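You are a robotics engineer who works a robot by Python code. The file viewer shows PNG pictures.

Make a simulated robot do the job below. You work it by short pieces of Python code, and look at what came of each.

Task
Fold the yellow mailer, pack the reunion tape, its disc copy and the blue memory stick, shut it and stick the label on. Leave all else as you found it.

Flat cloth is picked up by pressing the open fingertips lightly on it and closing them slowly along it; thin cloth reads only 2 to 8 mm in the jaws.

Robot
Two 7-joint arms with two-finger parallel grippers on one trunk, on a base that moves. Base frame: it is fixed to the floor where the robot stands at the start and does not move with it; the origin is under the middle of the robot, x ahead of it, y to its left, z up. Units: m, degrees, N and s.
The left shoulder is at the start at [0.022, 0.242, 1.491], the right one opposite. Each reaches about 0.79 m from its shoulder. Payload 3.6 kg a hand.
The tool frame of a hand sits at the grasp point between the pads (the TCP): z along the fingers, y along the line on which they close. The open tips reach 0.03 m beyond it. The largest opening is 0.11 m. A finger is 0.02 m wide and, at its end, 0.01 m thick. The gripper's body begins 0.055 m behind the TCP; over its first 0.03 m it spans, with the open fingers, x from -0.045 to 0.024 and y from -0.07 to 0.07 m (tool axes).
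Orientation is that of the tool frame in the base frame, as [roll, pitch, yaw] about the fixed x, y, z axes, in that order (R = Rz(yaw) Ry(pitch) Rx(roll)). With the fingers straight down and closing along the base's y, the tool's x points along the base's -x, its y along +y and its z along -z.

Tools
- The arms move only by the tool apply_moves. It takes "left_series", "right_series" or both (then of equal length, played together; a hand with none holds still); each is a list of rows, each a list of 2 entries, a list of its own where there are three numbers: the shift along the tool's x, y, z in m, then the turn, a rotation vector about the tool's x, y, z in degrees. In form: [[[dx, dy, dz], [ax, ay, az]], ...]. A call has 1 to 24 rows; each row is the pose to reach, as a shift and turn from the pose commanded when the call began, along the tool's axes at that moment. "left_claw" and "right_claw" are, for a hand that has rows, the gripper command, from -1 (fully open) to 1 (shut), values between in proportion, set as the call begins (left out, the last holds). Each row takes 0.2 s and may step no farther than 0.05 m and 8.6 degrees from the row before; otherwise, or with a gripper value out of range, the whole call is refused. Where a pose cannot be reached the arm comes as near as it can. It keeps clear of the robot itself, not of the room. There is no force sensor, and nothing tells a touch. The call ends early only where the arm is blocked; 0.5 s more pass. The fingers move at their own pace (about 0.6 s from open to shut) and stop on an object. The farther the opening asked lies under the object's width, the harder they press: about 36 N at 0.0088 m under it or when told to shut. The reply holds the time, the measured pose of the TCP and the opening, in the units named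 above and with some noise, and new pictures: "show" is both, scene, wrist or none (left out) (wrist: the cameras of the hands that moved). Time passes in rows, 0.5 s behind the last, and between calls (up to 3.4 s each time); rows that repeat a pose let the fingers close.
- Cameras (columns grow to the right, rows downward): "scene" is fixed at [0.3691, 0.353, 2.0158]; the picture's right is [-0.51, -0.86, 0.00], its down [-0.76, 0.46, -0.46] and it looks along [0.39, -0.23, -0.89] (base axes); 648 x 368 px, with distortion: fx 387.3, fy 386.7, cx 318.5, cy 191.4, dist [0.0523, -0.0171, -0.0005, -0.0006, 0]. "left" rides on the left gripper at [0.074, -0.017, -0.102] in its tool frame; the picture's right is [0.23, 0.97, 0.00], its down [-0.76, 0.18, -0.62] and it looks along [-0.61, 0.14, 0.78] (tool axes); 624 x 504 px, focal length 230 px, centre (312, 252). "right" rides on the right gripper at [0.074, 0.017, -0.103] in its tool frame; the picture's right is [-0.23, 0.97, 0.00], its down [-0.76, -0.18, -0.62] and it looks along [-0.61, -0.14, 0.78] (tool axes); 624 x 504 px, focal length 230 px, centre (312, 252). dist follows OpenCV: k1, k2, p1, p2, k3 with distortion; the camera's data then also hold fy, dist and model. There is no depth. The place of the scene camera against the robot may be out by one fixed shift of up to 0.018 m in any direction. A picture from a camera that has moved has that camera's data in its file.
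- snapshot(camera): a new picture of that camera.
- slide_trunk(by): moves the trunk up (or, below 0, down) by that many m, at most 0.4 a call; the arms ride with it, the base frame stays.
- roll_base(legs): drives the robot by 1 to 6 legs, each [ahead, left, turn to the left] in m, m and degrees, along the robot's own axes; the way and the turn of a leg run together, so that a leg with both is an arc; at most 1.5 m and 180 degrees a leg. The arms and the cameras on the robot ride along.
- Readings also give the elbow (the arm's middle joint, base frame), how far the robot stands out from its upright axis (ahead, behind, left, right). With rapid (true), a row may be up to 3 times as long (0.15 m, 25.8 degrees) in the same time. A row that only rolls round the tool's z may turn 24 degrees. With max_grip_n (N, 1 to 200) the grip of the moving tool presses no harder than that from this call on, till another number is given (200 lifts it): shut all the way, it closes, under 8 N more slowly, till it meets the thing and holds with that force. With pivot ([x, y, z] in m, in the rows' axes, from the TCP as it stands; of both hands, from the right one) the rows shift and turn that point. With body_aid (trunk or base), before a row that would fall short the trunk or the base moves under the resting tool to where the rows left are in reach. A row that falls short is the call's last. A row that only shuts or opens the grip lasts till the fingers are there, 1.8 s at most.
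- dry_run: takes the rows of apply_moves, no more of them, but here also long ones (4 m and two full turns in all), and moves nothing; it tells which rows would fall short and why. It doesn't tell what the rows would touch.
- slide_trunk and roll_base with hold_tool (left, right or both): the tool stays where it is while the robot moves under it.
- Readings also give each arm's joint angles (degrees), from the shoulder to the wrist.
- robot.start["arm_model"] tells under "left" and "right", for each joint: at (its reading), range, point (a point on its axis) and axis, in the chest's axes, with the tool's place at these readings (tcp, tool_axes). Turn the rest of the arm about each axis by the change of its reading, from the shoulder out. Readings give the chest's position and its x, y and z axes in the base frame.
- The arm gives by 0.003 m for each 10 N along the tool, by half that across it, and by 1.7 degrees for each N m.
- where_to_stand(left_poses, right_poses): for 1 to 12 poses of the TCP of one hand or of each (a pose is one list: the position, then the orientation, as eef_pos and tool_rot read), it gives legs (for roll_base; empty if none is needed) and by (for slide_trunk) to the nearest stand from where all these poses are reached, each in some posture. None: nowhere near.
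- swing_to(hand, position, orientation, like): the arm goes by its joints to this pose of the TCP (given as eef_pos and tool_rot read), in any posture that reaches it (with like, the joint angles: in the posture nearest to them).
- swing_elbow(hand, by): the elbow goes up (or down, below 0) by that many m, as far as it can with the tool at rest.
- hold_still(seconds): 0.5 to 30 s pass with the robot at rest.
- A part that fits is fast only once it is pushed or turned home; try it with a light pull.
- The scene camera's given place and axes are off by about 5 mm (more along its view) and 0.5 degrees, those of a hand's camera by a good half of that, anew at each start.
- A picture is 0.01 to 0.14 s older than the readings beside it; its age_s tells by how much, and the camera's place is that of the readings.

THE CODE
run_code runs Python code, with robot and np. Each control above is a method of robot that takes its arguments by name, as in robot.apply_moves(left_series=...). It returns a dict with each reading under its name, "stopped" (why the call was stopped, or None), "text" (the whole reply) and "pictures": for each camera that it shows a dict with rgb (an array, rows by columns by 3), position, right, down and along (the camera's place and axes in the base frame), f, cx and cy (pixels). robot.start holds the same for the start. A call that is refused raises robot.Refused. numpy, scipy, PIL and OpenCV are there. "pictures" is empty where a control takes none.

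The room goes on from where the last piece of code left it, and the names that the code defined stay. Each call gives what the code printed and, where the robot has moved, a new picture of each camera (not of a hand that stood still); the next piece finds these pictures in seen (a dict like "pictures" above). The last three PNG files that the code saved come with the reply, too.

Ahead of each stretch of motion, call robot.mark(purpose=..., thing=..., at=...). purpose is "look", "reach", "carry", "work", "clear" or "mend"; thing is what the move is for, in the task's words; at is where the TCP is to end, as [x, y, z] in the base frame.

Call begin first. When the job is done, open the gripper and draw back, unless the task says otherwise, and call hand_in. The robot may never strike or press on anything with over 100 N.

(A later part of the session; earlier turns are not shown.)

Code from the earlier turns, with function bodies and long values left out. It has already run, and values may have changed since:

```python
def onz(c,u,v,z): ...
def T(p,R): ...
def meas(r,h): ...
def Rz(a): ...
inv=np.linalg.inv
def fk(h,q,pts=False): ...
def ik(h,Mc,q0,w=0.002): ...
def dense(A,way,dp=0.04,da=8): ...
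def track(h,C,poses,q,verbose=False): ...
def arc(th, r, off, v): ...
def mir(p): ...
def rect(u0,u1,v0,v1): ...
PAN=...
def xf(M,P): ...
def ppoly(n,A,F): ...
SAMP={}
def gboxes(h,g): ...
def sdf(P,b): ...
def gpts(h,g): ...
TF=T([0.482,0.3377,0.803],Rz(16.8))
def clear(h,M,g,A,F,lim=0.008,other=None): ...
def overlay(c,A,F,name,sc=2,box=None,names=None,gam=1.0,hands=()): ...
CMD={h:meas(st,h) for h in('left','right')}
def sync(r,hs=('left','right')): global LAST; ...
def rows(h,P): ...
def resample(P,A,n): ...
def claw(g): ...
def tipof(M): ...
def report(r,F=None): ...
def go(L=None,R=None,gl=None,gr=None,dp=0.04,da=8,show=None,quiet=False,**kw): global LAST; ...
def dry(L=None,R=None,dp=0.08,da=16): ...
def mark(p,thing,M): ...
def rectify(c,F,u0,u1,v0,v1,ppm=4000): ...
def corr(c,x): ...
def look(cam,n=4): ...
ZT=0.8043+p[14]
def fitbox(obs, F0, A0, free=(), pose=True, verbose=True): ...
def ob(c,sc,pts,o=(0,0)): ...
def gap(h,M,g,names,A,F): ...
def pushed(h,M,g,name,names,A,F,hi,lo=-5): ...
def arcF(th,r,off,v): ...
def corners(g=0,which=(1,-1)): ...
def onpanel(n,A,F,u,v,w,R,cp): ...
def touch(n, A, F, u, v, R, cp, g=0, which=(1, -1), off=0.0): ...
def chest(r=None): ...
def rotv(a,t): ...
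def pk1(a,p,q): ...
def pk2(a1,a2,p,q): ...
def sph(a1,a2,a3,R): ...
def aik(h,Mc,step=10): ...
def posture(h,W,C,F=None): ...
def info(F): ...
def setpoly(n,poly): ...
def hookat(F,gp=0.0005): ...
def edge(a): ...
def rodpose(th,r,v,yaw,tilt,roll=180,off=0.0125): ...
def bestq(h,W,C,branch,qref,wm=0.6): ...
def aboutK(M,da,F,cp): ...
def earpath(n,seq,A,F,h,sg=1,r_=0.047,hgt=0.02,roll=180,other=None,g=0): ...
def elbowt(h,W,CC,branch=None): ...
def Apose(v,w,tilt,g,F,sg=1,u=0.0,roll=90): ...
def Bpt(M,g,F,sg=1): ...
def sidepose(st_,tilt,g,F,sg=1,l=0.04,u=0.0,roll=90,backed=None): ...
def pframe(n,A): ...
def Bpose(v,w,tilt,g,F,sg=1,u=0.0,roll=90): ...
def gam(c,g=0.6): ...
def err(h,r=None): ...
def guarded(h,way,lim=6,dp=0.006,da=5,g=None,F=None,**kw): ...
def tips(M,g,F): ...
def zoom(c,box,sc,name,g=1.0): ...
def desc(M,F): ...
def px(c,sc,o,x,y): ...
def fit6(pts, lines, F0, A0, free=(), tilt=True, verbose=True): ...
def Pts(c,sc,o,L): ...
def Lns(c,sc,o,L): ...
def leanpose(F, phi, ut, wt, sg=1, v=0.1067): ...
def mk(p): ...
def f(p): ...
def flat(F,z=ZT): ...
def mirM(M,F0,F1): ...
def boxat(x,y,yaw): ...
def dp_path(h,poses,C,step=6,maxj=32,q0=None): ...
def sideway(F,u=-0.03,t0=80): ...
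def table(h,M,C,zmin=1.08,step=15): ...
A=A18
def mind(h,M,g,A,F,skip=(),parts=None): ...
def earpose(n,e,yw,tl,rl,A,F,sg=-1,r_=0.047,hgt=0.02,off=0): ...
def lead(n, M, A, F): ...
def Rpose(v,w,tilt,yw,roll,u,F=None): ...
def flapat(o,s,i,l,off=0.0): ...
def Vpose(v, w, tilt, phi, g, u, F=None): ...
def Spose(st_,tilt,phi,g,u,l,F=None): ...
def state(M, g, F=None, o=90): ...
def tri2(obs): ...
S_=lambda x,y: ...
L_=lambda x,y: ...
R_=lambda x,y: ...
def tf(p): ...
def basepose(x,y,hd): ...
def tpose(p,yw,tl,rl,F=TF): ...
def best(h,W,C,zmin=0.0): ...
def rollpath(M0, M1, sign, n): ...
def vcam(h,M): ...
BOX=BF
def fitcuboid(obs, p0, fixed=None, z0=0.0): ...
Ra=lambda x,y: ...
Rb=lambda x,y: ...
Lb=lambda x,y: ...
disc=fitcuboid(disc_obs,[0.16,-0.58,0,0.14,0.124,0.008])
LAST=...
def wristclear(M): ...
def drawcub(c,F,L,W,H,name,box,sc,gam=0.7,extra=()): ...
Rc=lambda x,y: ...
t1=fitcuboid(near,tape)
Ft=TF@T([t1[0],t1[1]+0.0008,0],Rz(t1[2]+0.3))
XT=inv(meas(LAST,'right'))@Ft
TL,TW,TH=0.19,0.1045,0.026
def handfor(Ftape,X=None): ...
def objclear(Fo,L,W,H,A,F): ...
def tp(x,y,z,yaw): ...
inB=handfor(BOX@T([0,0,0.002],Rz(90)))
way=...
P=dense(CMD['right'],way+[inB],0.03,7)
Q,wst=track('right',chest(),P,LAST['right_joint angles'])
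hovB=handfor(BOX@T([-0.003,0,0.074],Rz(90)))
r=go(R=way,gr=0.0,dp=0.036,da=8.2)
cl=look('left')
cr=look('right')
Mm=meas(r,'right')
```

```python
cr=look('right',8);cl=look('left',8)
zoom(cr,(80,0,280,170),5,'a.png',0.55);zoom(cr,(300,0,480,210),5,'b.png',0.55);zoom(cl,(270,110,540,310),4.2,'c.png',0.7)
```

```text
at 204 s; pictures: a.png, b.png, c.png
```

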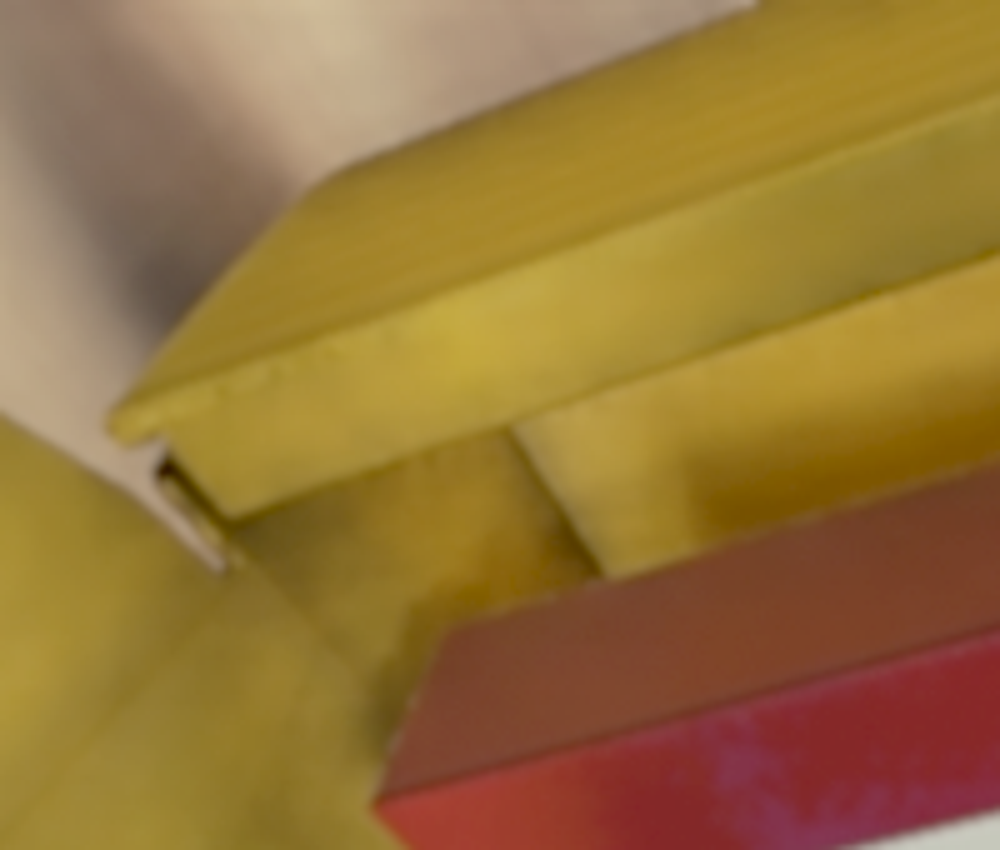

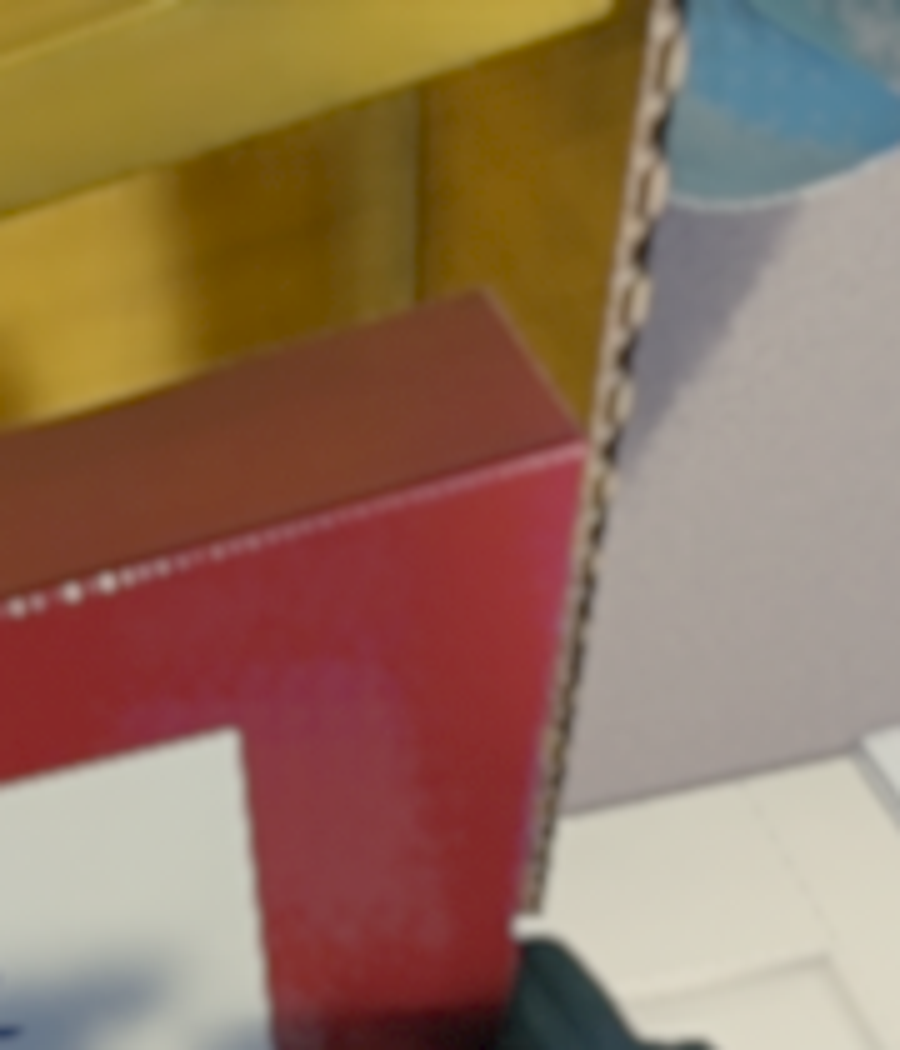

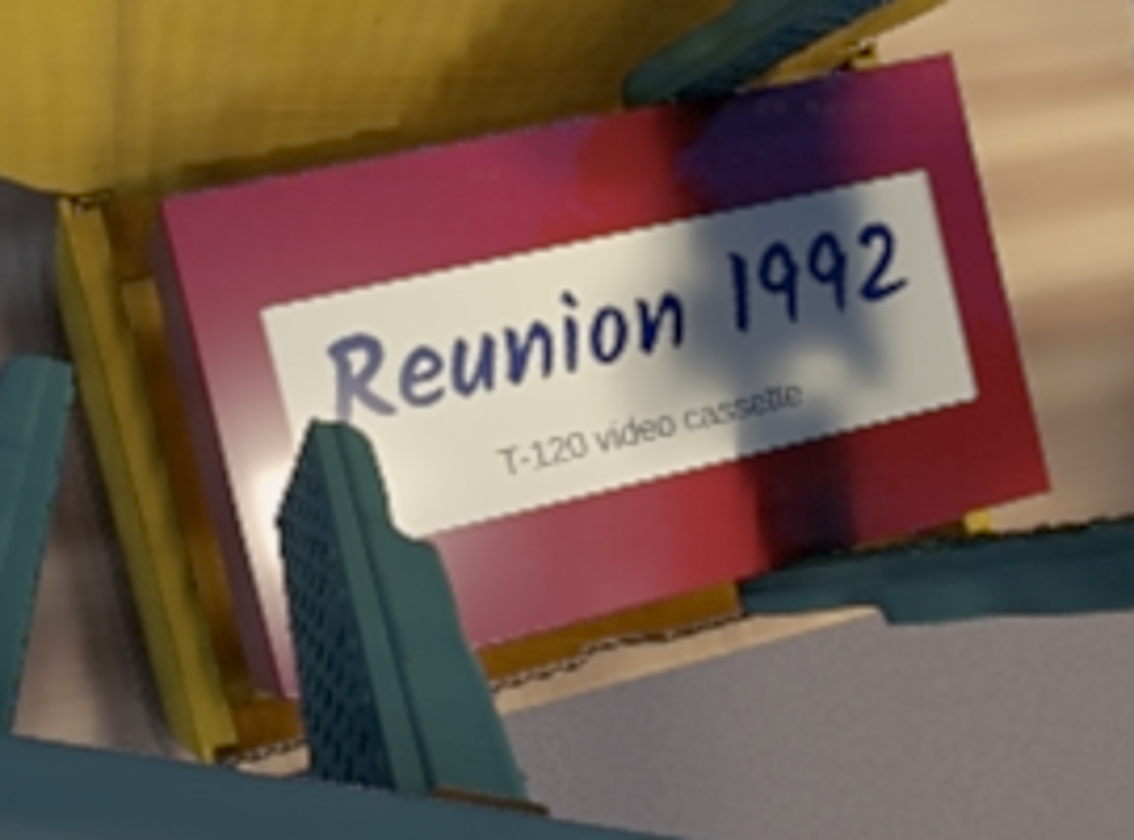

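```python
Bi=inv(BOX)
def onw(c,q,w): return xf(Bi,onz(c,q[0],q[1],ZT+w))[0].round(4)
a=lambda x,y:px(cr,5,(80,0),x,y);b=lambda x,y:px(cr,5,(300,0),x,y);c_=lambda x,y:px(cl,4.2,(270,110),x,y)
Fm=Bi@Mm@XT;print('tape model',Fm[:3,3],np.degrees(np.arctan2(Fm[1,0],Fm[0,0])));wb=Fm[2,3];wt=wb+0.026
print('R cam',xf(Bi,cr['position']))
for n,q,w in[('rw back',a(232,520),.0635),('rw',a(1000,255),.0635),('rw',b(0,215),.0635),('rw front',b(610,20),.0635),('floor back',a(510,432),.001),('floor back',a(605,578),.001),('floor fr',b(420,95),.001),('floor fr',b(415,300),.001),('F top',b(648,0),.0605),('F top',b(590,420),.0605),('lid cr',a(240,565),.062),('lid cr',a(380,700),.062),
  ('tape bb',a(448,632),wb),('tape tb',a(372,803),wt),('tape bf',b(485,287),wb),('tape tf',b(588,440),wt)]: print(n,onw(cr,q,w))
print('L cam',xf(Bi,cl['position']))
for n,q,w in[('t lb',c_(162,202),wt),('t rb',c_(951,53),wt),('t rf',c_(1048,490),wt),('t lf',c_(283,700),wt),('t blf',c_(258,692),wb),('lw back',c_(103,207),.0635),('lw front',c_(232,745),.0635),('F top',c_(260,755),.0605),('F top',c_(735,612),.0605),('floor lb',c_(122,285),.001)]: print(n,onw(cl,q,w))
for n,o in[('tape rb',[(cr,a(372,803)),(cl,c_(951,53))]),('tape rf',[(cr,b(588,440)),(cl,c_(1048,490))])]:
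    p,e=tri2(o);print(n,xf(Bi,p),e)
```

```text
tape model [-0.0031  0.0013  0.0717] 90.10374396608488
R cam [[-0.0228 -0.135   0.1812]]
rw back [ 0.0627 -0.1     0.0635]
rw [-0.0106 -0.1008  0.0635]
rw [-0.0191 -0.1012  0.0635]
rw front [-0.0651 -0.1008  0.0635]
floor back [ 0.0649 -0.0811  0.001 ]
floor back [ 0.0646 -0.0615  0.001 ]
floor fr [-0.0668 -0.0816  0.001 ]
floor fr [-0.0668 -0.0619  0.001 ]
F top [-0.0688 -0.1003  0.0605]
F top [-0.069  -0.0723  0.0605]
lid cr [ 0.0665 -0.0962  0.062 ]
lid cr [ 0.0646 -0.0816  0.062 ]
tape bb [ 0.0467 -0.0898  0.0717]
tape tb [ 0.0455 -0.0906  0.0977]
tape bf [-0.055  -0.09    0.0717]
tape tf [-0.0548 -0.0904  0.0977]
L cam [[-0.0276  0.1389  0.2882]]
t lb [0.048  0.0961 0.0977]
t rb [ 0.0472 -0.0898  0.0977]
t rf [-0.0544 -0.0878  0.0977]
t lf [-0.0549  0.0968  0.0977]
t blf [-0.0553  0.0962  0.0717]
lw back [0.063  0.1024 0.0635]
lw front [-0.0669  0.1037  0.0635]
F top [-0.0715  0.0973  0.0605]
F top [-0.0689 -0.0328  0.0605]
floor lb [0.0643 0.0924 0.001 ]
tape rb [[ 0.0469 -0.0901  0.097 ]] 0.0006049362892169786
tape rf [[-0.055  -0.0897  0.0963]] 0.0003623163124076404
at 204 s; pictures: none, as the robot has not moved
```

```python
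def tb(w,u=-0.0002,v=-0.0023): return handfor(BOX@T([u,v,w],Rz(90.2)))
r=go(R=[tb(0.066),tb(0.033)],dp=0.017)
cl=look('left');cr=look('right');Mm=meas(r,'right');print((Bi@Mm@XT)[:3,3])
zoom(cl,(270,110,540,310),4.2,'c.png',0.7);zoom(cr,(60,0,540,330),2.3,'r.png',0.6)
```

```text
left tip [-0.005   0.1172  0.1393] err mm [ 0.9 -0.2 -1.3] deg 0.2 w 0.035 q [ 81.  63. -89. 142.  60. -78. -95.] elb t 0.47 z 1.13
right tip [ 0.0018 -0.0216  0.043 ] err mm [ 0.9  2.4 -2.2] deg 0.2 w 0.1045 q [ 73.  19. -81.  96.  96. -86.  10.] elb t -0.35 z 1.05
t 205.2 stopped None
[0.0007 0.0002 0.0308]
at 205 s; pictures: scene, right, c.png, r.png
```

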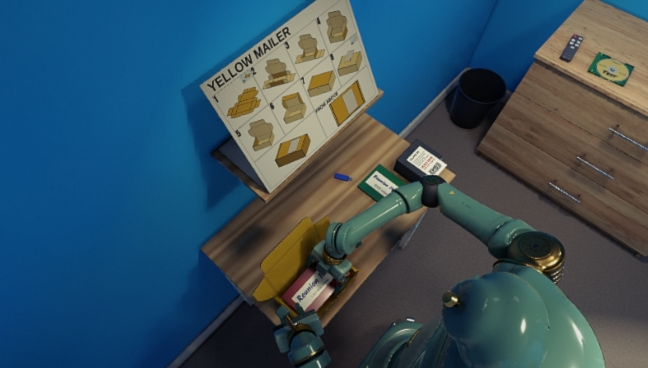

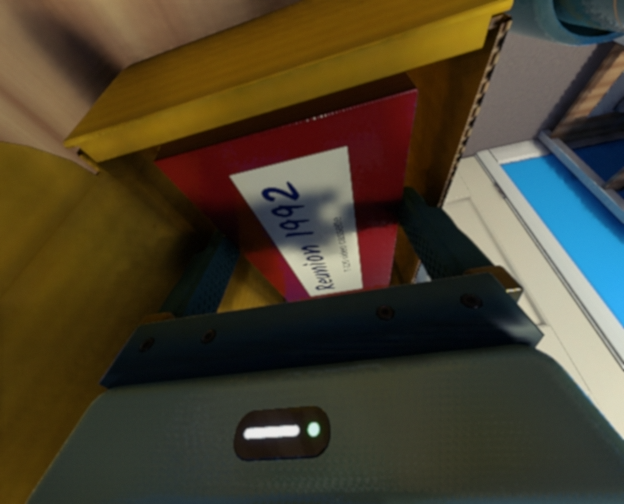

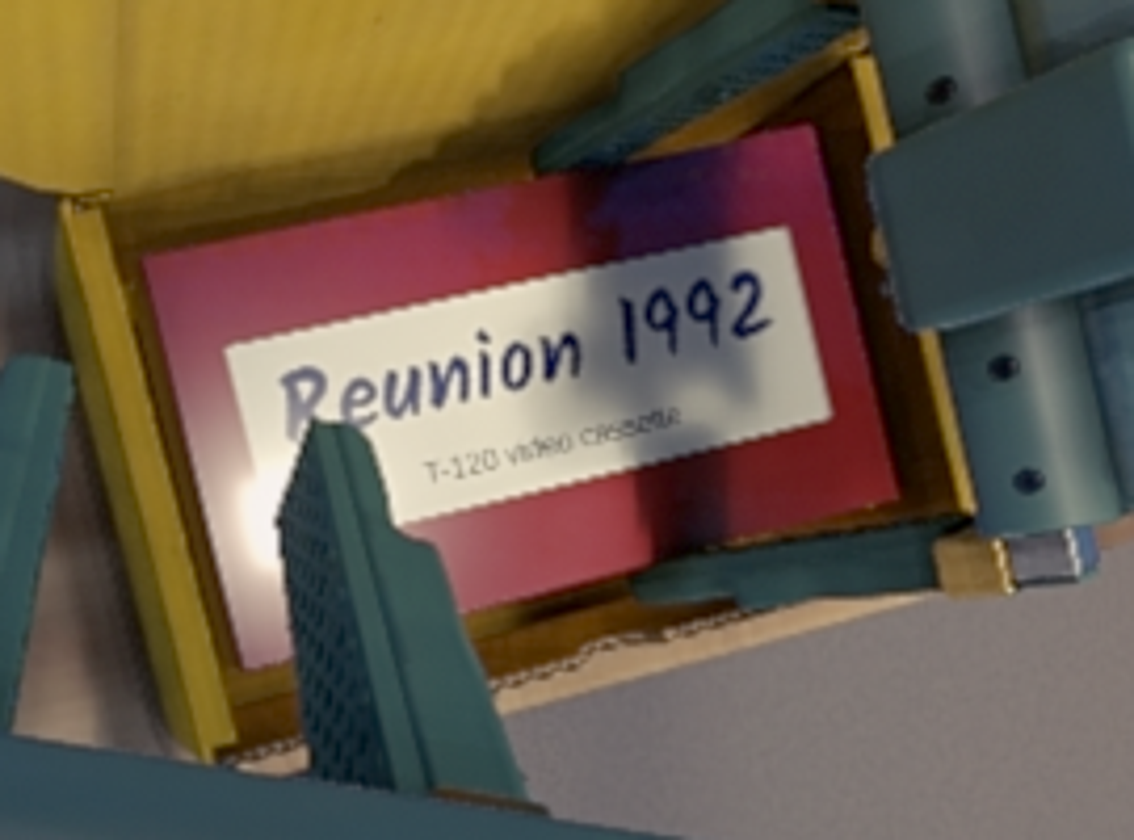

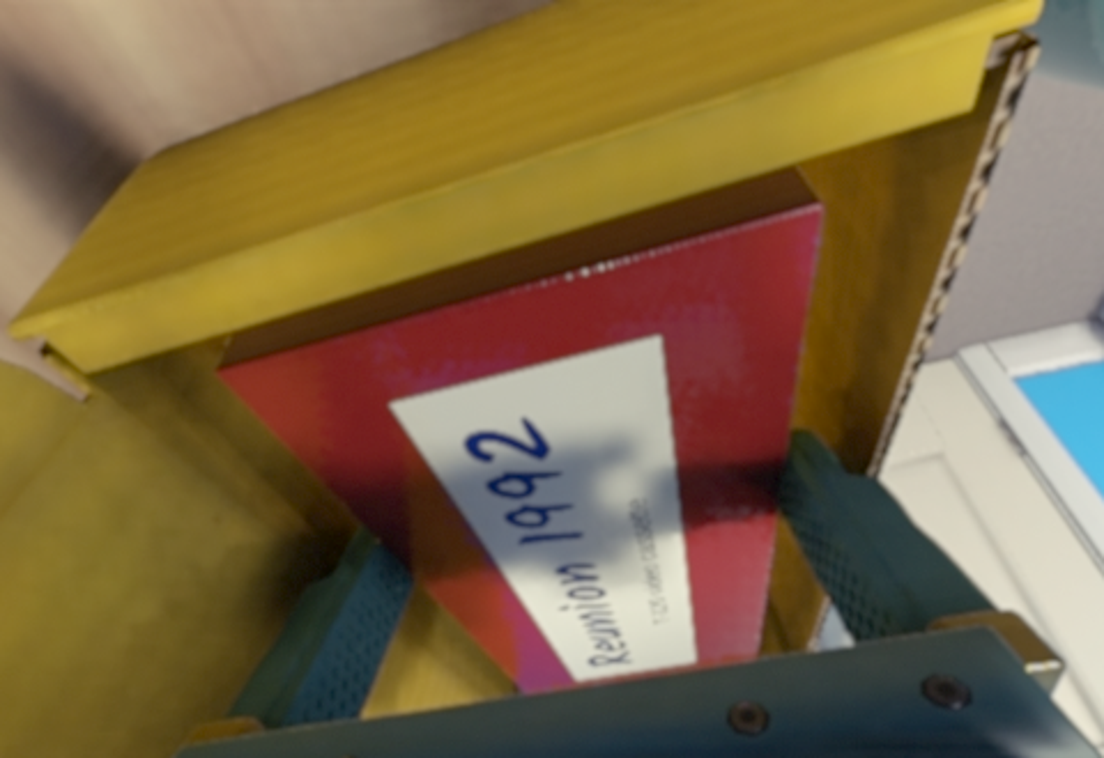

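```python
r=go(R=[tb(0.025,-0.001,-0.0036),tb(0.0032,-0.0012,-0.004)],dp=0.009)
cl=look('left');cr=look('right');Mm=meas(r,'right');print((Bi@Mm@XT)[:3,3])
zoom(cl,(270,110,540,310),4.2,'c.png',0.7);zoom(cr,(20,0,580,330),2,'r.png',0.6)
```

```text
left tip [-0.0052  0.1172  0.1394] err mm [ 0.6 -0.3 -1.2] deg 0.2 w 0.035 q [ 81.  63. -89. 142.  60. -78. -95.] elb t 0.47 z 1.13
right tip [ 0.0013 -0.0234  0.0129] err mm [ 1.3  2.4 -2.5] deg 0.1 w 0.1045 q [ 70.  19. -82.  94.  92. -84.   7.] elb t -0.35 z 1.04
t 206.3 stopped None
[ 0.0001 -0.0016  0.0007]
at 206 s; pictures: scene, right, c.png, r.png
```

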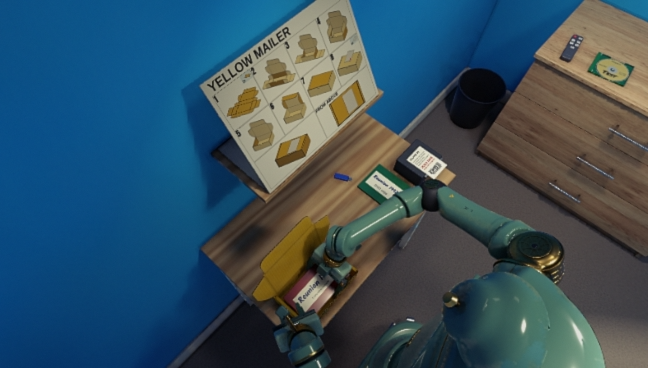

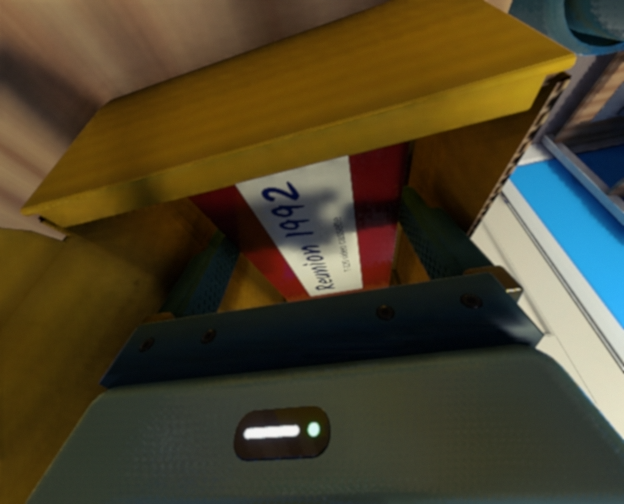

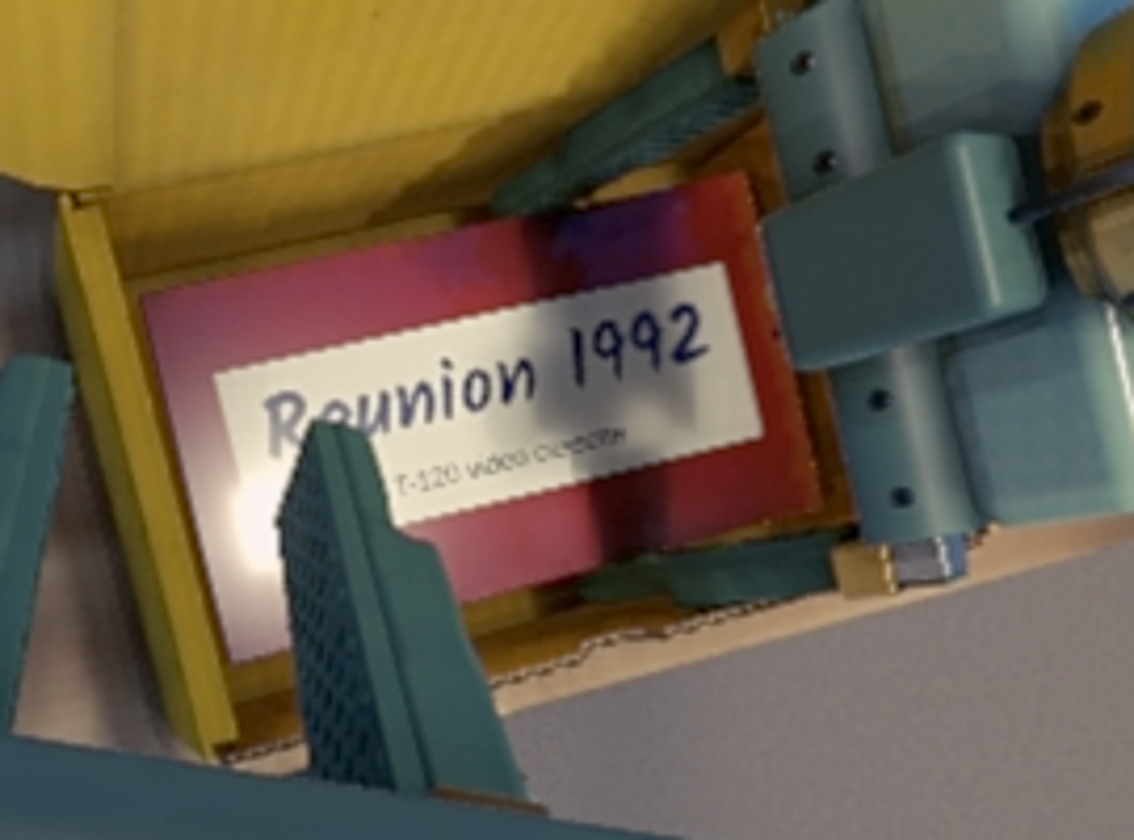

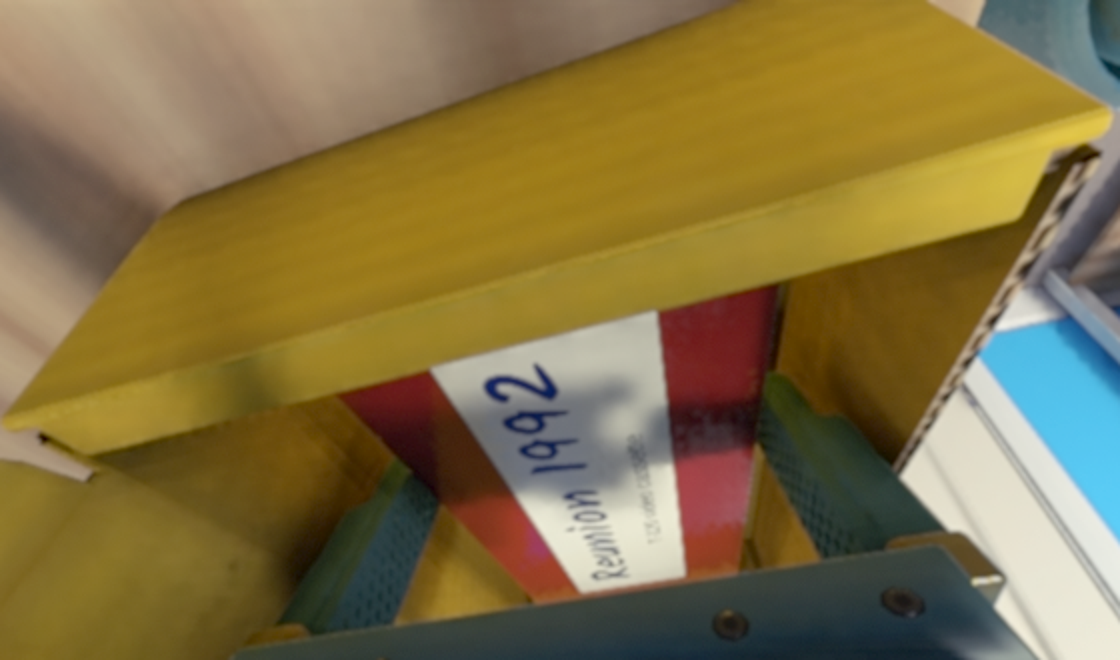

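```python
c_=lambda x,y:px(cl,4.2,(270,110),x,y);wt=0.0267
for n,q,w in[('t lb',c_(140,295),wt),('t rb',c_(745,172),wt),('t rf',c_(820,508),wt),('t lf',c_(232,662),wt),('lw back',c_(102,204),.0635),('lw front',c_(234,742),.0635)]: print(n,onw(cl,q,w))
mark('clear','reunion tape',tb(0.08))
r=go(R=[tb(0.0028,-0.0016,-0.004)],gr=0.1085)
cl=look('left');cr=look('right');zoom(cl,(270,110,540,310),4.2,'c.png',0.7);zoom(cr,(20,0,580,330),2,'r.png',0.6)
```

```text
t lb [0.0523 0.0924 0.0267]
t rb [ 0.0518 -0.0958  0.0267]
t rf [-0.0517 -0.0937  0.0267]
t lf [-0.0513  0.0923  0.0267]
lw back [0.0637 0.1024 0.0635]
lw front [-0.0664  0.1031  0.0635]
left tip [-0.0052  0.1172  0.1393] err mm [ 0.6 -0.3 -1.3] deg 0.2 w 0.035 q [ 81.  63. -89. 142.  60. -78. -95.] elb t 0.47 z 1.13
right tip [ 0.0013 -0.0239  0.0124] err mm [ 1.7  1.9 -2.7] deg 0.1 w 0.1082 q [ 70.  19. -82.  94.  92. -84.   8.] elb t -0.35 z 1.04
t 207.1 stopped None
at 207 s; pictures: scene, right, c.png, r.png
```

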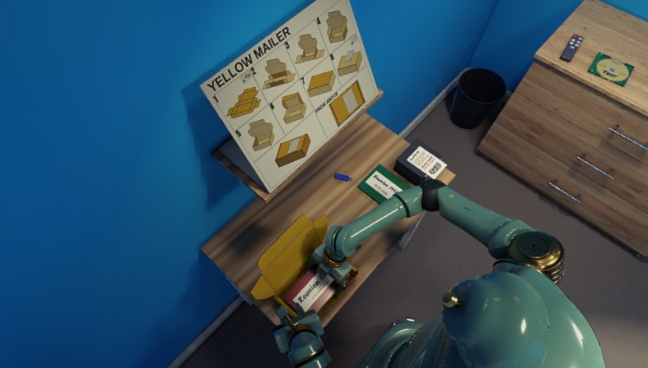

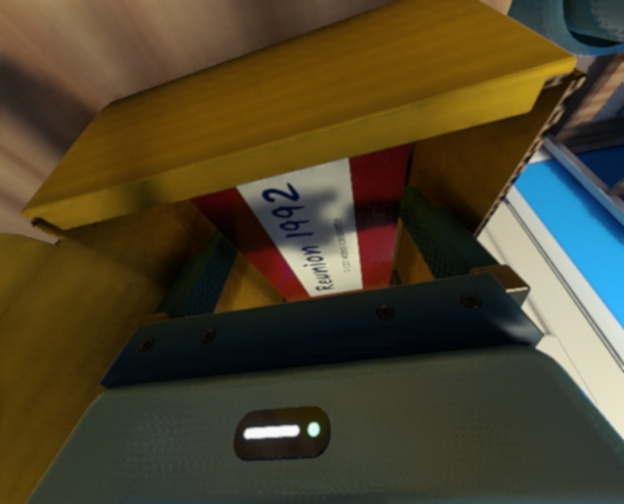

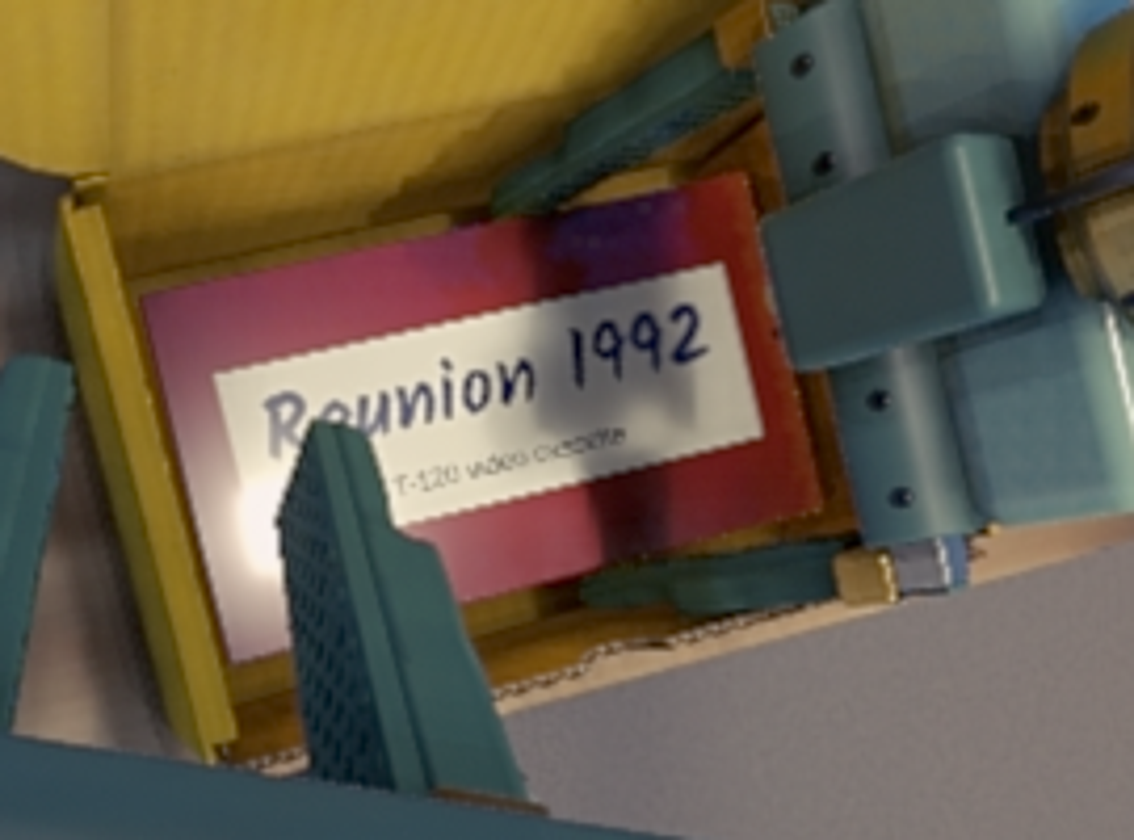

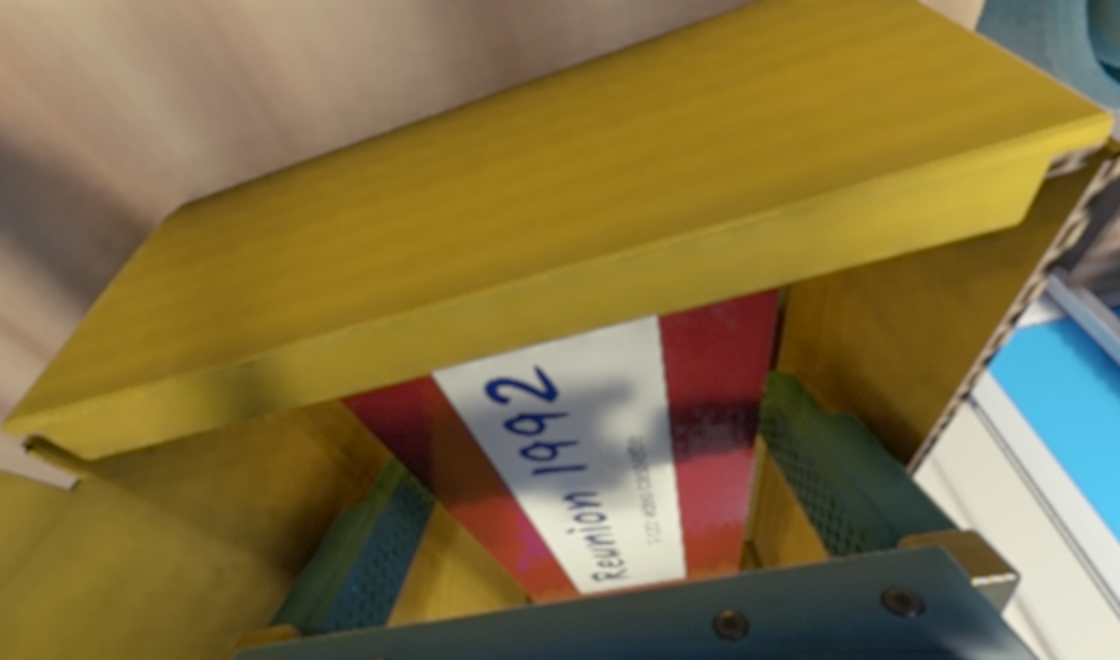

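```python
cs=look('scene',8)
Fd=TF@T([disc[0],disc[1],0],Rz(disc[2]))
drawcub(cs,Fd,disc[3],disc[4],disc[5],'s.png',(320,130,470,230),7)
C=chest();q0=LAST['right_joint angles']
up=tb(0.075,-0.0016,-0.004)
def show(path,q=None,g=0.08,st=2):
    P=dense(CMD['right'],path,0.03,7);Q,w=track('right',C,P,q or q0);print(len(P),'worst',round(w,4))
    for M,q in list(zip(P,Q))[::st]: print(xf(inv(TF),tipof(M))[0].round(3),q.round(),clear('right',M,g,A,BOX))
for rl in (0,180):
  for tl,hd in((0,0),(15,0),(15,180)):
    print(rl,tl,hd,best('right',tpose([0.24,-0.58,0.003],hd,tl,rl),C),'\n   ',best('right',tpose([0.115,-0.58,0.003],hd,tl,rl),C))
for hd in (0,15,30,45):
    print('pinch',hd,best('right',tpose([-0.008,-0.58,0.004],hd,88,90),C),'\n   ',posture('right',tpose([-0.008,-0.58,0.004],hd,88,90),C))
for tl in (68,58,40):
    print('place',tl,best('right',tpose([0.095,-0.2,0.08],90,tl,90),C))
```

```text
0 0 0 d 0.55 | + mg 17 [53, 16, -3, 58, 147, 129, 128] elb [-0.05, -0.55, 0.19] | - mg 56 [76, 40, -77, 58, 105, -94, 47] elb [-0.04, -0.64, 0.28] 
    d 0.44 | + mg 13 [101, 58, -123, 98, -112, 69, -159] elb [-0.09, -0.72, 0.37] | - mg 46 [73, 62, -85, 98, 102, -89, 64] elb [-0.12, -0.73, 0.31]
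0 15 0 d 0.50 | + mg 15 [103, 45, -131, 78, -100, 48, -157] elb [-0.04, -0.67, 0.38] | - mg 66 [68, 50, -72, 78, 87, -79, 52] elb [-0.08, -0.68, 0.27] 
    d 0.39 | + mg 27 [89, 69, -110, 110, -135, 64, -145] elb [-0.14, -0.75, 0.35] | - mg 34 [89, 69, -110, 110, 80, -64, 70] elb [-0.14, -0.75, 0.35]
0 15 180 d 0.61 
    d 0.49 | + mg 44 [87, 52, -103, 81, -115, 96, 0] elb [-0.07, -0.69, 0.33] | - mg 47 [67, 52, -71, 81, 117, -114, -114] elb [-0.09, -0.69, 0.27]
180 0 0 d 0.55 | + mg 44 [88, 40, -103, 58, -110, 82, -4] elb [-0.02, -0.64, 0.32] | - mg 40 [61, 33, -42, 58, 88, -113, -132] elb [-0.05, -0.62, 0.23] 
    d 0.44 | + mg 42 [88, 61, -105, 98, -121, 79, 17] elb [-0.11, -0.72, 0.34] | - mg 46 [73, 62, -85, 98, 102, -89, -116] elb [-0.12, -0.73, 0.31]
180 15 0 d 0.50 | + mg 44 [87, 50, -103, 78, -119, 64, 17] elb [-0.06, -0.69, 0.33] | - mg 44 [77, 51, -88, 78, 91, -71, -128] elb [-0.07, -0.69, 0.3] 
    d 0.39 | + mg 29 [89, 69, -110, 110, -135, 64, 35] elb [-0.14, -0.75, 0.35] | - mg 34 [89, 69, -110, 110, 80, -64, -110] elb [-0.14, -0.75, 0.35]
180 15 180 d 0.61 
    d 0.49 | + mg 9 [58, 49, -57, 81, -152, 124, 163] elb [-0.1, -0.68, 0.25] | - mg 47 [67, 52, -71, 81, 117, -114, 66] elb [-0.09, -0.69, 0.27]
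pinch 0 d 0.39 | + mg 33 [18, 70, -92, 111, 66, 101, 17] elb [-0.25, -0.75, 0.25] | - mg 33 [18, 70, -92, 111, -51, -101, -100] elb [-0.25, -0.75, 0.25] 
    d 0.39 | + elb z 0.91-1.05 best mg 33 [18, 70, -92, 111, 66, 101, 17] | - elb z 0.91-1.05 best mg 33 [18, 70, -92, 111, -51, -101, -100]
pinch 15 d 0.41 | + mg 38 [10, 75, -81, 106, 57, 85, 37] elb [-0.27, -0.76, 0.27] | - mg 38 [10, 75, -81, 106, -74, -85, -94] elb [-0.27, -0.76, 0.27] 
    d 0.41 | + elb z 0.89-1.08 best mg 38 [10, 75, -81, 106, 57, 85, 37] | - elb z 0.89-1.08 best mg 38 [10, 75, -81, 106, -74, -85, -94]
pinch 30 d 0.44 | + mg 46 [3, 77, -69, 98, 40, 76, 58] elb [-0.27, -0.76, 0.28] | - mg 46 [3, 77, -69, 98, -97, -76, -80] elb [-0.27, -0.76, 0.28] 
    d 0.44 | + elb z 0.87-1.10 best mg 46 [3, 77, -69, 98, 40, 76, 58] | - elb z 0.87-1.10 best mg 46 [3, 77, -69, 98, -97, -76, -80]
pinch 45 d 0.47 | + mg 55 [4, 76, -63, 89, 18, 76, 77] elb [-0.27, -0.76, 0.28] | - mg 47 [33, 77, -100, 89, -108, -82, -64] elb [-0.24, -0.76, 0.29] 
    d 0.47 | + elb z 0.87-1.10 best mg 55 [4, 76, -63, 89, 18, 76, 77] | - elb z 0.87-1.10 best mg 47 [33, 77, -100, 89, -108, -82, -64]
place 68 d 0.44 | + mg 28 [89, 35, -119, 98, 5, 23, 139] elb [-0.01, -0.62, 0.32] | - mg 46 [46, 34, -58, 98, 117, -52, 42] elb [-0.1, -0.62, 0.17]
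place 58 d 0.42 | + mg 23 [65, 38, -80, 102, -89, 42, -149] elb [-0.05, -0.63, 0.24] | - mg 42 [75, 38, -93, 102, 119, -33, 46] elb [-0.04, -0.63, 0.27]
place 40 d 0.42 | + mg 40 [87, 32, -99, 104, -101, 46, -125] elb [-0.0, -0.6, 0.32] | - mg 40 [87, 32, -99, 104, 103, -46, 79] elb [-0.0, -0.6, 0.32]
at 207 s; pictures: s.png
```

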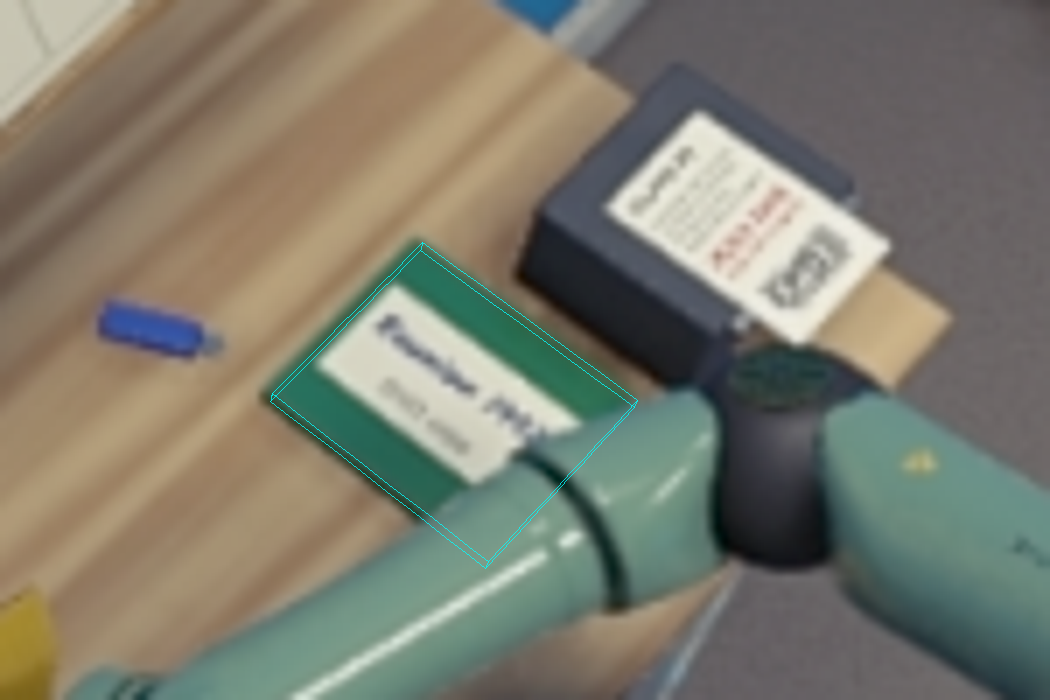

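```python
def chain(path,q,M0=None,st=3,pr=True):
    P=dense(CMD['right'] if M0 is None else M0,path,0.03,6);Q,w=track('right',C,P,q)
    if pr:
        print(len(P),'worst',round(w,4))
        for M,q in list(zip(P,Q))[::st]+[(P[-1],Q[-1])]: print('  ',xf(inv(TF),tipof(M))[0].round(3),q.round())
    return P[-1],Q[-1]
for rl,sg in ((0,0),(180,-1)):
    print('=== roll',rl)
    mid=tpose([0.1,-0.36,0.1],90,15,0)
    p0=tpose([0.24,-0.58,0.03],0,5,rl)
    pp,ro=rollpath(mid,p0,sg,12);print(ro)
    M,q=chain([up,mid]+pp+[tpose([0.115,-0.58,0.003],0,15,rl)],q0,st=8)
    for hd in (0,30):
        pin=tpose([-0.05,-0.58,0.02],hd,88,90)
        pp,ro=rollpath(M,pin,0,14);print('to pinch',hd,ro)
        M2,q2=chain(pp,q,M,st=4)
        M3,q3=chain([tpose([0.0,-0.52,0.1],hd+15,80,90),tpose([0.08,-0.35,0.13],90,65,90),tpose([0.095,-0.2,0.08],90,62,90),tpose([0.095,-0.22,0.04],90,40,90)],q2,M2,st=4)
```

```text
=== roll 0
89.34132670159069
38 worst 0.0
   [ 0.095 -0.191  0.04 ] [ 72.  19. -82.  96.  96. -86.  10.]
   [ 0.1  -0.36  0.1 ] [ 79.  45. -78. 111. 112. -95.   3.]
   [ 0.147 -0.433  0.076] [ 80.  49. -80. 101. 110. -94.  20.]
   [ 0.193 -0.507  0.053] [ 80.  49. -82.  87. 108. -93.  36.]
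   [ 0.24 -0.58  0.03] [ 80.  46. -83.  69. 105. -89.  50.]
   [ 0.115 -0.58   0.003] [ 69.  70. -86. 110.  80. -72.  68.]
to pinch 0 90.0
28 worst 0.0003
   [ 0.11  -0.58   0.003] [ 68.  72. -86. 113.  75. -69.  74.]
   [ 0.088 -0.58   0.004] [ 60.  78. -86. 123.  53. -60.  97.]
   [ 0.066 -0.58   0.005] [ 51.  83. -87. 129.  25. -55. 127.]
   [ 0.043 -0.58   0.007] [ 42.  85. -89. 132.  -4. -58. 161.]
   [ 0.019 -0.58   0.01 ] [-36.  71. -14. 131. -27. -52. 170.]
   [-0.005 -0.58   0.013] [-46.  40.   4. 128. -55. -25. 170.]
   [-0.03  -0.58   0.017] [-41.   1.  23. 121. -63.  23. 146.]
   [-0.05 -0.58  0.02] [-39.  -7.  28. 116. -56.  40. 136.]
27 worst 0.0002
   [-0.037 -0.565  0.04 ] [-42.  -2.  24. 122. -58.  32. 145.]
   [ 0.007 -0.506  0.102] [-48.  39.  12. 137. -48.  -1. 170.]
   [ 0.034 -0.45   0.112] [-36.  66.   4. 133. -39.   4. 170.]
   [ 0.058 -0.398  0.121] [ 38.  79. -63. 124. -36.  20. 170.]
   [ 0.08 -0.35  0.13] [ 79.  64. -95. 108. -45.  46. 169.]
   [ 0.09  -0.25   0.097] [  90.   45. -113.  105.  -29.   26.  170.]
   [ 0.095 -0.21   0.06 ] [ 103.   27. -132.  102.  -11.   13.  170.]
   [ 0.095 -0.22   0.04 ] [ 112.   17. -143.  102.    1.   10.  170.]
to pinch 30 66.55468532766331
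28 worst 0.0545
   [ 0.11  -0.58   0.003] [ 68.  72. -86. 112.  77. -68.  70.]
   [ 0.088 -0.579  0.003] [ 61.  80. -86. 120.  60. -50.  81.]
   [ 0.066 -0.578  0.005] [ 53.  87. -87. 123.  33. -31. 101.]
   [ 0.043 -0.578  0.007] [ 47.  91. -92. 124. -23. -21. 156.]
   [ 0.019 -0.578  0.01 ] [ 100.  100. -145.  127.  -39.  -15.  170.]
   [-0.005 -0.578  0.013] [  80.   89. -145.  116.   67.   53.   35.]
   [-0.03  -0.579  0.017] [  69.   83. -145.  109.   52.   79.   39.]
   [-0.05 -0.58  0.02] [  61.   77. -144.  103.   43.   99.   39.]
22 worst 0.0
   [-0.037 -0.565  0.04 ] [  68.   83. -143.  109.   43.   84.   47.]
   [ 0.01  -0.498  0.104] [  77.   95. -124.  123.   32.   39.   88.]
   [ 0.051 -0.412  0.119] [  94.   79. -124.  119.   -5.   30.  135.]
   [ 0.082 -0.325  0.122] [ 103.   55. -128.  108.  -13.   36.  149.]
   [ 0.093 -0.225  0.088] [  96.   38. -122.  103.   -6.   21.  154.]
   [ 0.095 -0.215  0.05 ] [ 108.   22. -138.  102.   -1.   11.  167.]
   [ 0.095 -0.22   0.04 ] [ 112.   17. -143.  102.    1.   10.  170.]
=== roll 180
-90.65867329840933
38 worst 0.0
   [ 0.095 -0.191  0.04 ] [ 72.  19. -82.  96.  96. -86.  10.]
   [ 0.1  -0.36  0.1 ] [ 79.  45. -78. 111. 112. -95.   3.]
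   [ 0.147 -0.433  0.076] [ 75.  48. -74. 101. 110. -99. -39.]
   [ 0.193 -0.507  0.053] [  72.   48.  -69.   87.  105. -101.  -82.]
   [ 0.24 -0.58  0.03] [  71.   44.  -66.   69.   99.  -98. -128.]
   [ 0.115 -0.58   0.003] [  54.   68.  -67.  110.   80.  -79. -113.]
to pinch 0 -90.00000000000001
28 worst 0.0
   [ 0.11  -0.58   0.003] [  52.   70.  -67.  113.   75.  -75. -114.]
   [ 0.088 -0.58   0.004] [  45.   77.  -69.  123.   54.  -63. -118.]
   [ 0.066 -0.58   0.005] [  37.   82.  -72.  129.   26.  -56. -113.]
   [ 0.043 -0.58   0.007] [  30.   84.  -76.  132.   -3.  -57. -105.]
   [ 0.019 -0.58   0.01 ] [ 23.  84. -81. 131. -26. -67. -98.]
   [-0.005 -0.58   0.013] [ 17.  81. -85. 128. -41. -80. -97.]
   [-0.03  -0.58   0.017] [ 12.  77. -88. 121. -50. -95. -98.]
   [-0.05 -0.58  0.02] [   9.   73.  -89.  116.  -54. -106.  -99.]
27 worst 0.0002
   [-0.037 -0.565  0.04 ] [  12.   77.  -89.  122.  -56.  -99. -105.]
   [ 0.007 -0.506  0.102] [  22.   89.  -84.  137.  -63.  -64. -123.]
   [ 0.034 -0.45   0.112] [  31.   89.  -76.  133.  -85.  -27. -119.]
   [ 0.058 -0.398  0.121] [  93.   78. -123.  124. -162.  -17.  -42.]
   [ 0.08 -0.35  0.13] [ 113.   55. -140.  108. -162.  -40.  -22.]
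   [ 0.09  -0.25   0.097] [ 102.   40. -130.  105. -159.  -25.  -29.]
   [ 0.095 -0.21   0.06 ] [ 106.   25. -137.  102. -159.  -14.  -25.]
   [ 0.095 -0.22   0.04 ] [ 113.   15. -145.  102. -162.  -10.  -16.]
to pinch 30 -113.44531467233669
28 worst 0.0001
   [ 0.11  -0.58   0.003] [  52.   71.  -67.  113.   77.  -74. -117.]
   [ 0.088 -0.579  0.003] [  45.   80.  -68.  120.   61.  -52. -133.]
   [ 0.066 -0.579  0.005] [  38.   87.  -71.  124.   34.  -32. -138.]
   [ 0.043 -0.578  0.007] [  32.   91.  -77.  124.  -24.  -22. -107.]
   [ 0.019 -0.578  0.01 ] [ 28.  92. -83. 121. -70. -33. -76.]
   [-0.005 -0.578  0.013] [ 23.  90. -88. 116. -85. -52. -72.]
   [-0.03  -0.579  0.017] [ 19.  85. -91. 109. -90. -72. -77.]
   [-0.05 -0.58  0.02] [ 16.  81. -92. 103. -90. -87. -82.]
22 worst 0.0003
   [-0.037 -0.565  0.04 ] [ 19.  86. -90. 109. -95. -78. -84.]
   [ 0.01  -0.498  0.104] [  27.   94.  -77.  123. -122.  -42.  -76.]
   [ 0.051 -0.412  0.119] [ 104.   77. -136.  119. -162.  -31.  -36.]
   [ 0.082 -0.325  0.122] [ 110.   51. -137.  108. -161.  -36.  -24.]
   [ 0.093 -0.225  0.088] [ 100.   36. -128.  103. -159.  -22.  -29.]
   [ 0.095 -0.215  0.05 ] [ 110.   20. -141.  102. -159.  -12.  -22.]
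   [ 0.095 -0.22   0.04 ] [ 113.   15. -145.  102. -162.  -10.  -16.]
at 207 s; pictures: none, as the robot has not moved
```

```python
def jpath(h,qa,qb,n=10,C_=None):
    C_=C if C_ is None else C_
    return [C_@fk(h,np.array(qa)+(np.array(qb)-np.array(qa))*s) for s in np.arange(1,n+1)/n]
def sols(h,M,C_=None):
    s,d=aik(h,inv(C if C_ is None else C_)@M);return s
def nearest(h,M,q,sign=None):
    s=[x[0] for x in sols(h,M) if (sign is None or np.sign(x[0][5])==sign) and x[1]>15]
    return min(s,key=lambda x:np.abs(x-np.array(q)).sum())
qa=ik('right',inv(C)@tpose([0.10,-0.58,0.05],0,20,0),np.array([69,70,-86,110,80,-72,68.]))[0];print(qa.round())
for hd in (0,15,30):
    Mb=tpose([-0.06,-0.58-0.05*np.tan(np.radians(hd)),0.02],hd,86,90);qb=nearest('right',Mb,qa,1);print('hd',hd,qb.round())
    for M in jpath('right',qa,qb,8): print('   ',desc(M,TF),clear('right',M,0.04,A,BOX))
    Mc=tpose([-0.005,-0.57,0.10],hd+10,80,90);qc=nearest('right',Mc,qb,1)
    Md=tpose([0.085,-0.36,0.15],90,62,90);qd=nearest('right',Md,qc,-1);print(qc.round(),qd.round())
    for M in jpath('right',qc,qd,8): print('   ',desc(M,TF),clear('right',M,0.01,A,BOX))
```

```text
[ 71.  77. -84. 121.  78. -74.  73.]
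hd 0 [ 15.  74. -98. 117.  59. 109.  11.]
    tip [ 0.079 -0.516  0.014] tilt 26 head 41 xaxis [-0.94  0.06 -0.33] ['table/tip- 2']
    tip [ 0.058 -0.464  0.001] tilt 40 head 55 xaxis [-0.93  0.16 -0.33] ['table/tip- -14']
    tip [ 0.042 -0.43   0.003] tilt 54 head 57 xaxis [-0.9   0.3  -0.32] ['table/tip- -15']
    tip [ 0.031 -0.418  0.014] tilt 67 head 53 xaxis [-0.83  0.47 -0.29] ['table/tip- -15']
    tip [ 0.02  -0.43   0.026] tilt 77 head 44 xaxis [-0.71  0.66 -0.23] ['table/tip- -5']
    tip [ 0.006 -0.464  0.032] tilt 84 head 32 xaxis [-0.53  0.83 -0.15] ['table/tip- 1']
    tip [-0.018 -0.517  0.031] tilt 87 head 17 xaxis [-0.29  0.96 -0.06] []
    tip [-0.06 -0.58  0.02] tilt 86 head 0 xaxis [ 0.  1. -0.] []
Traceback (most recent call last):
  File "code168", line 13, in <module>
    Mc=tpose([-0.005,-0.57,0.10],hd+10,80,90);qc=nearest('right',Mc,qb,1)
                                                 ~~~~~~~^^^^^^^^^^^^^^^^^
  File "code168", line 8, in nearest
    return min(s,key=lambda x:np.abs(x-np.array(q)).sum())
ValueError: min() iterable argument is empty
at 207 s; pictures: none, as the robot has not moved
```

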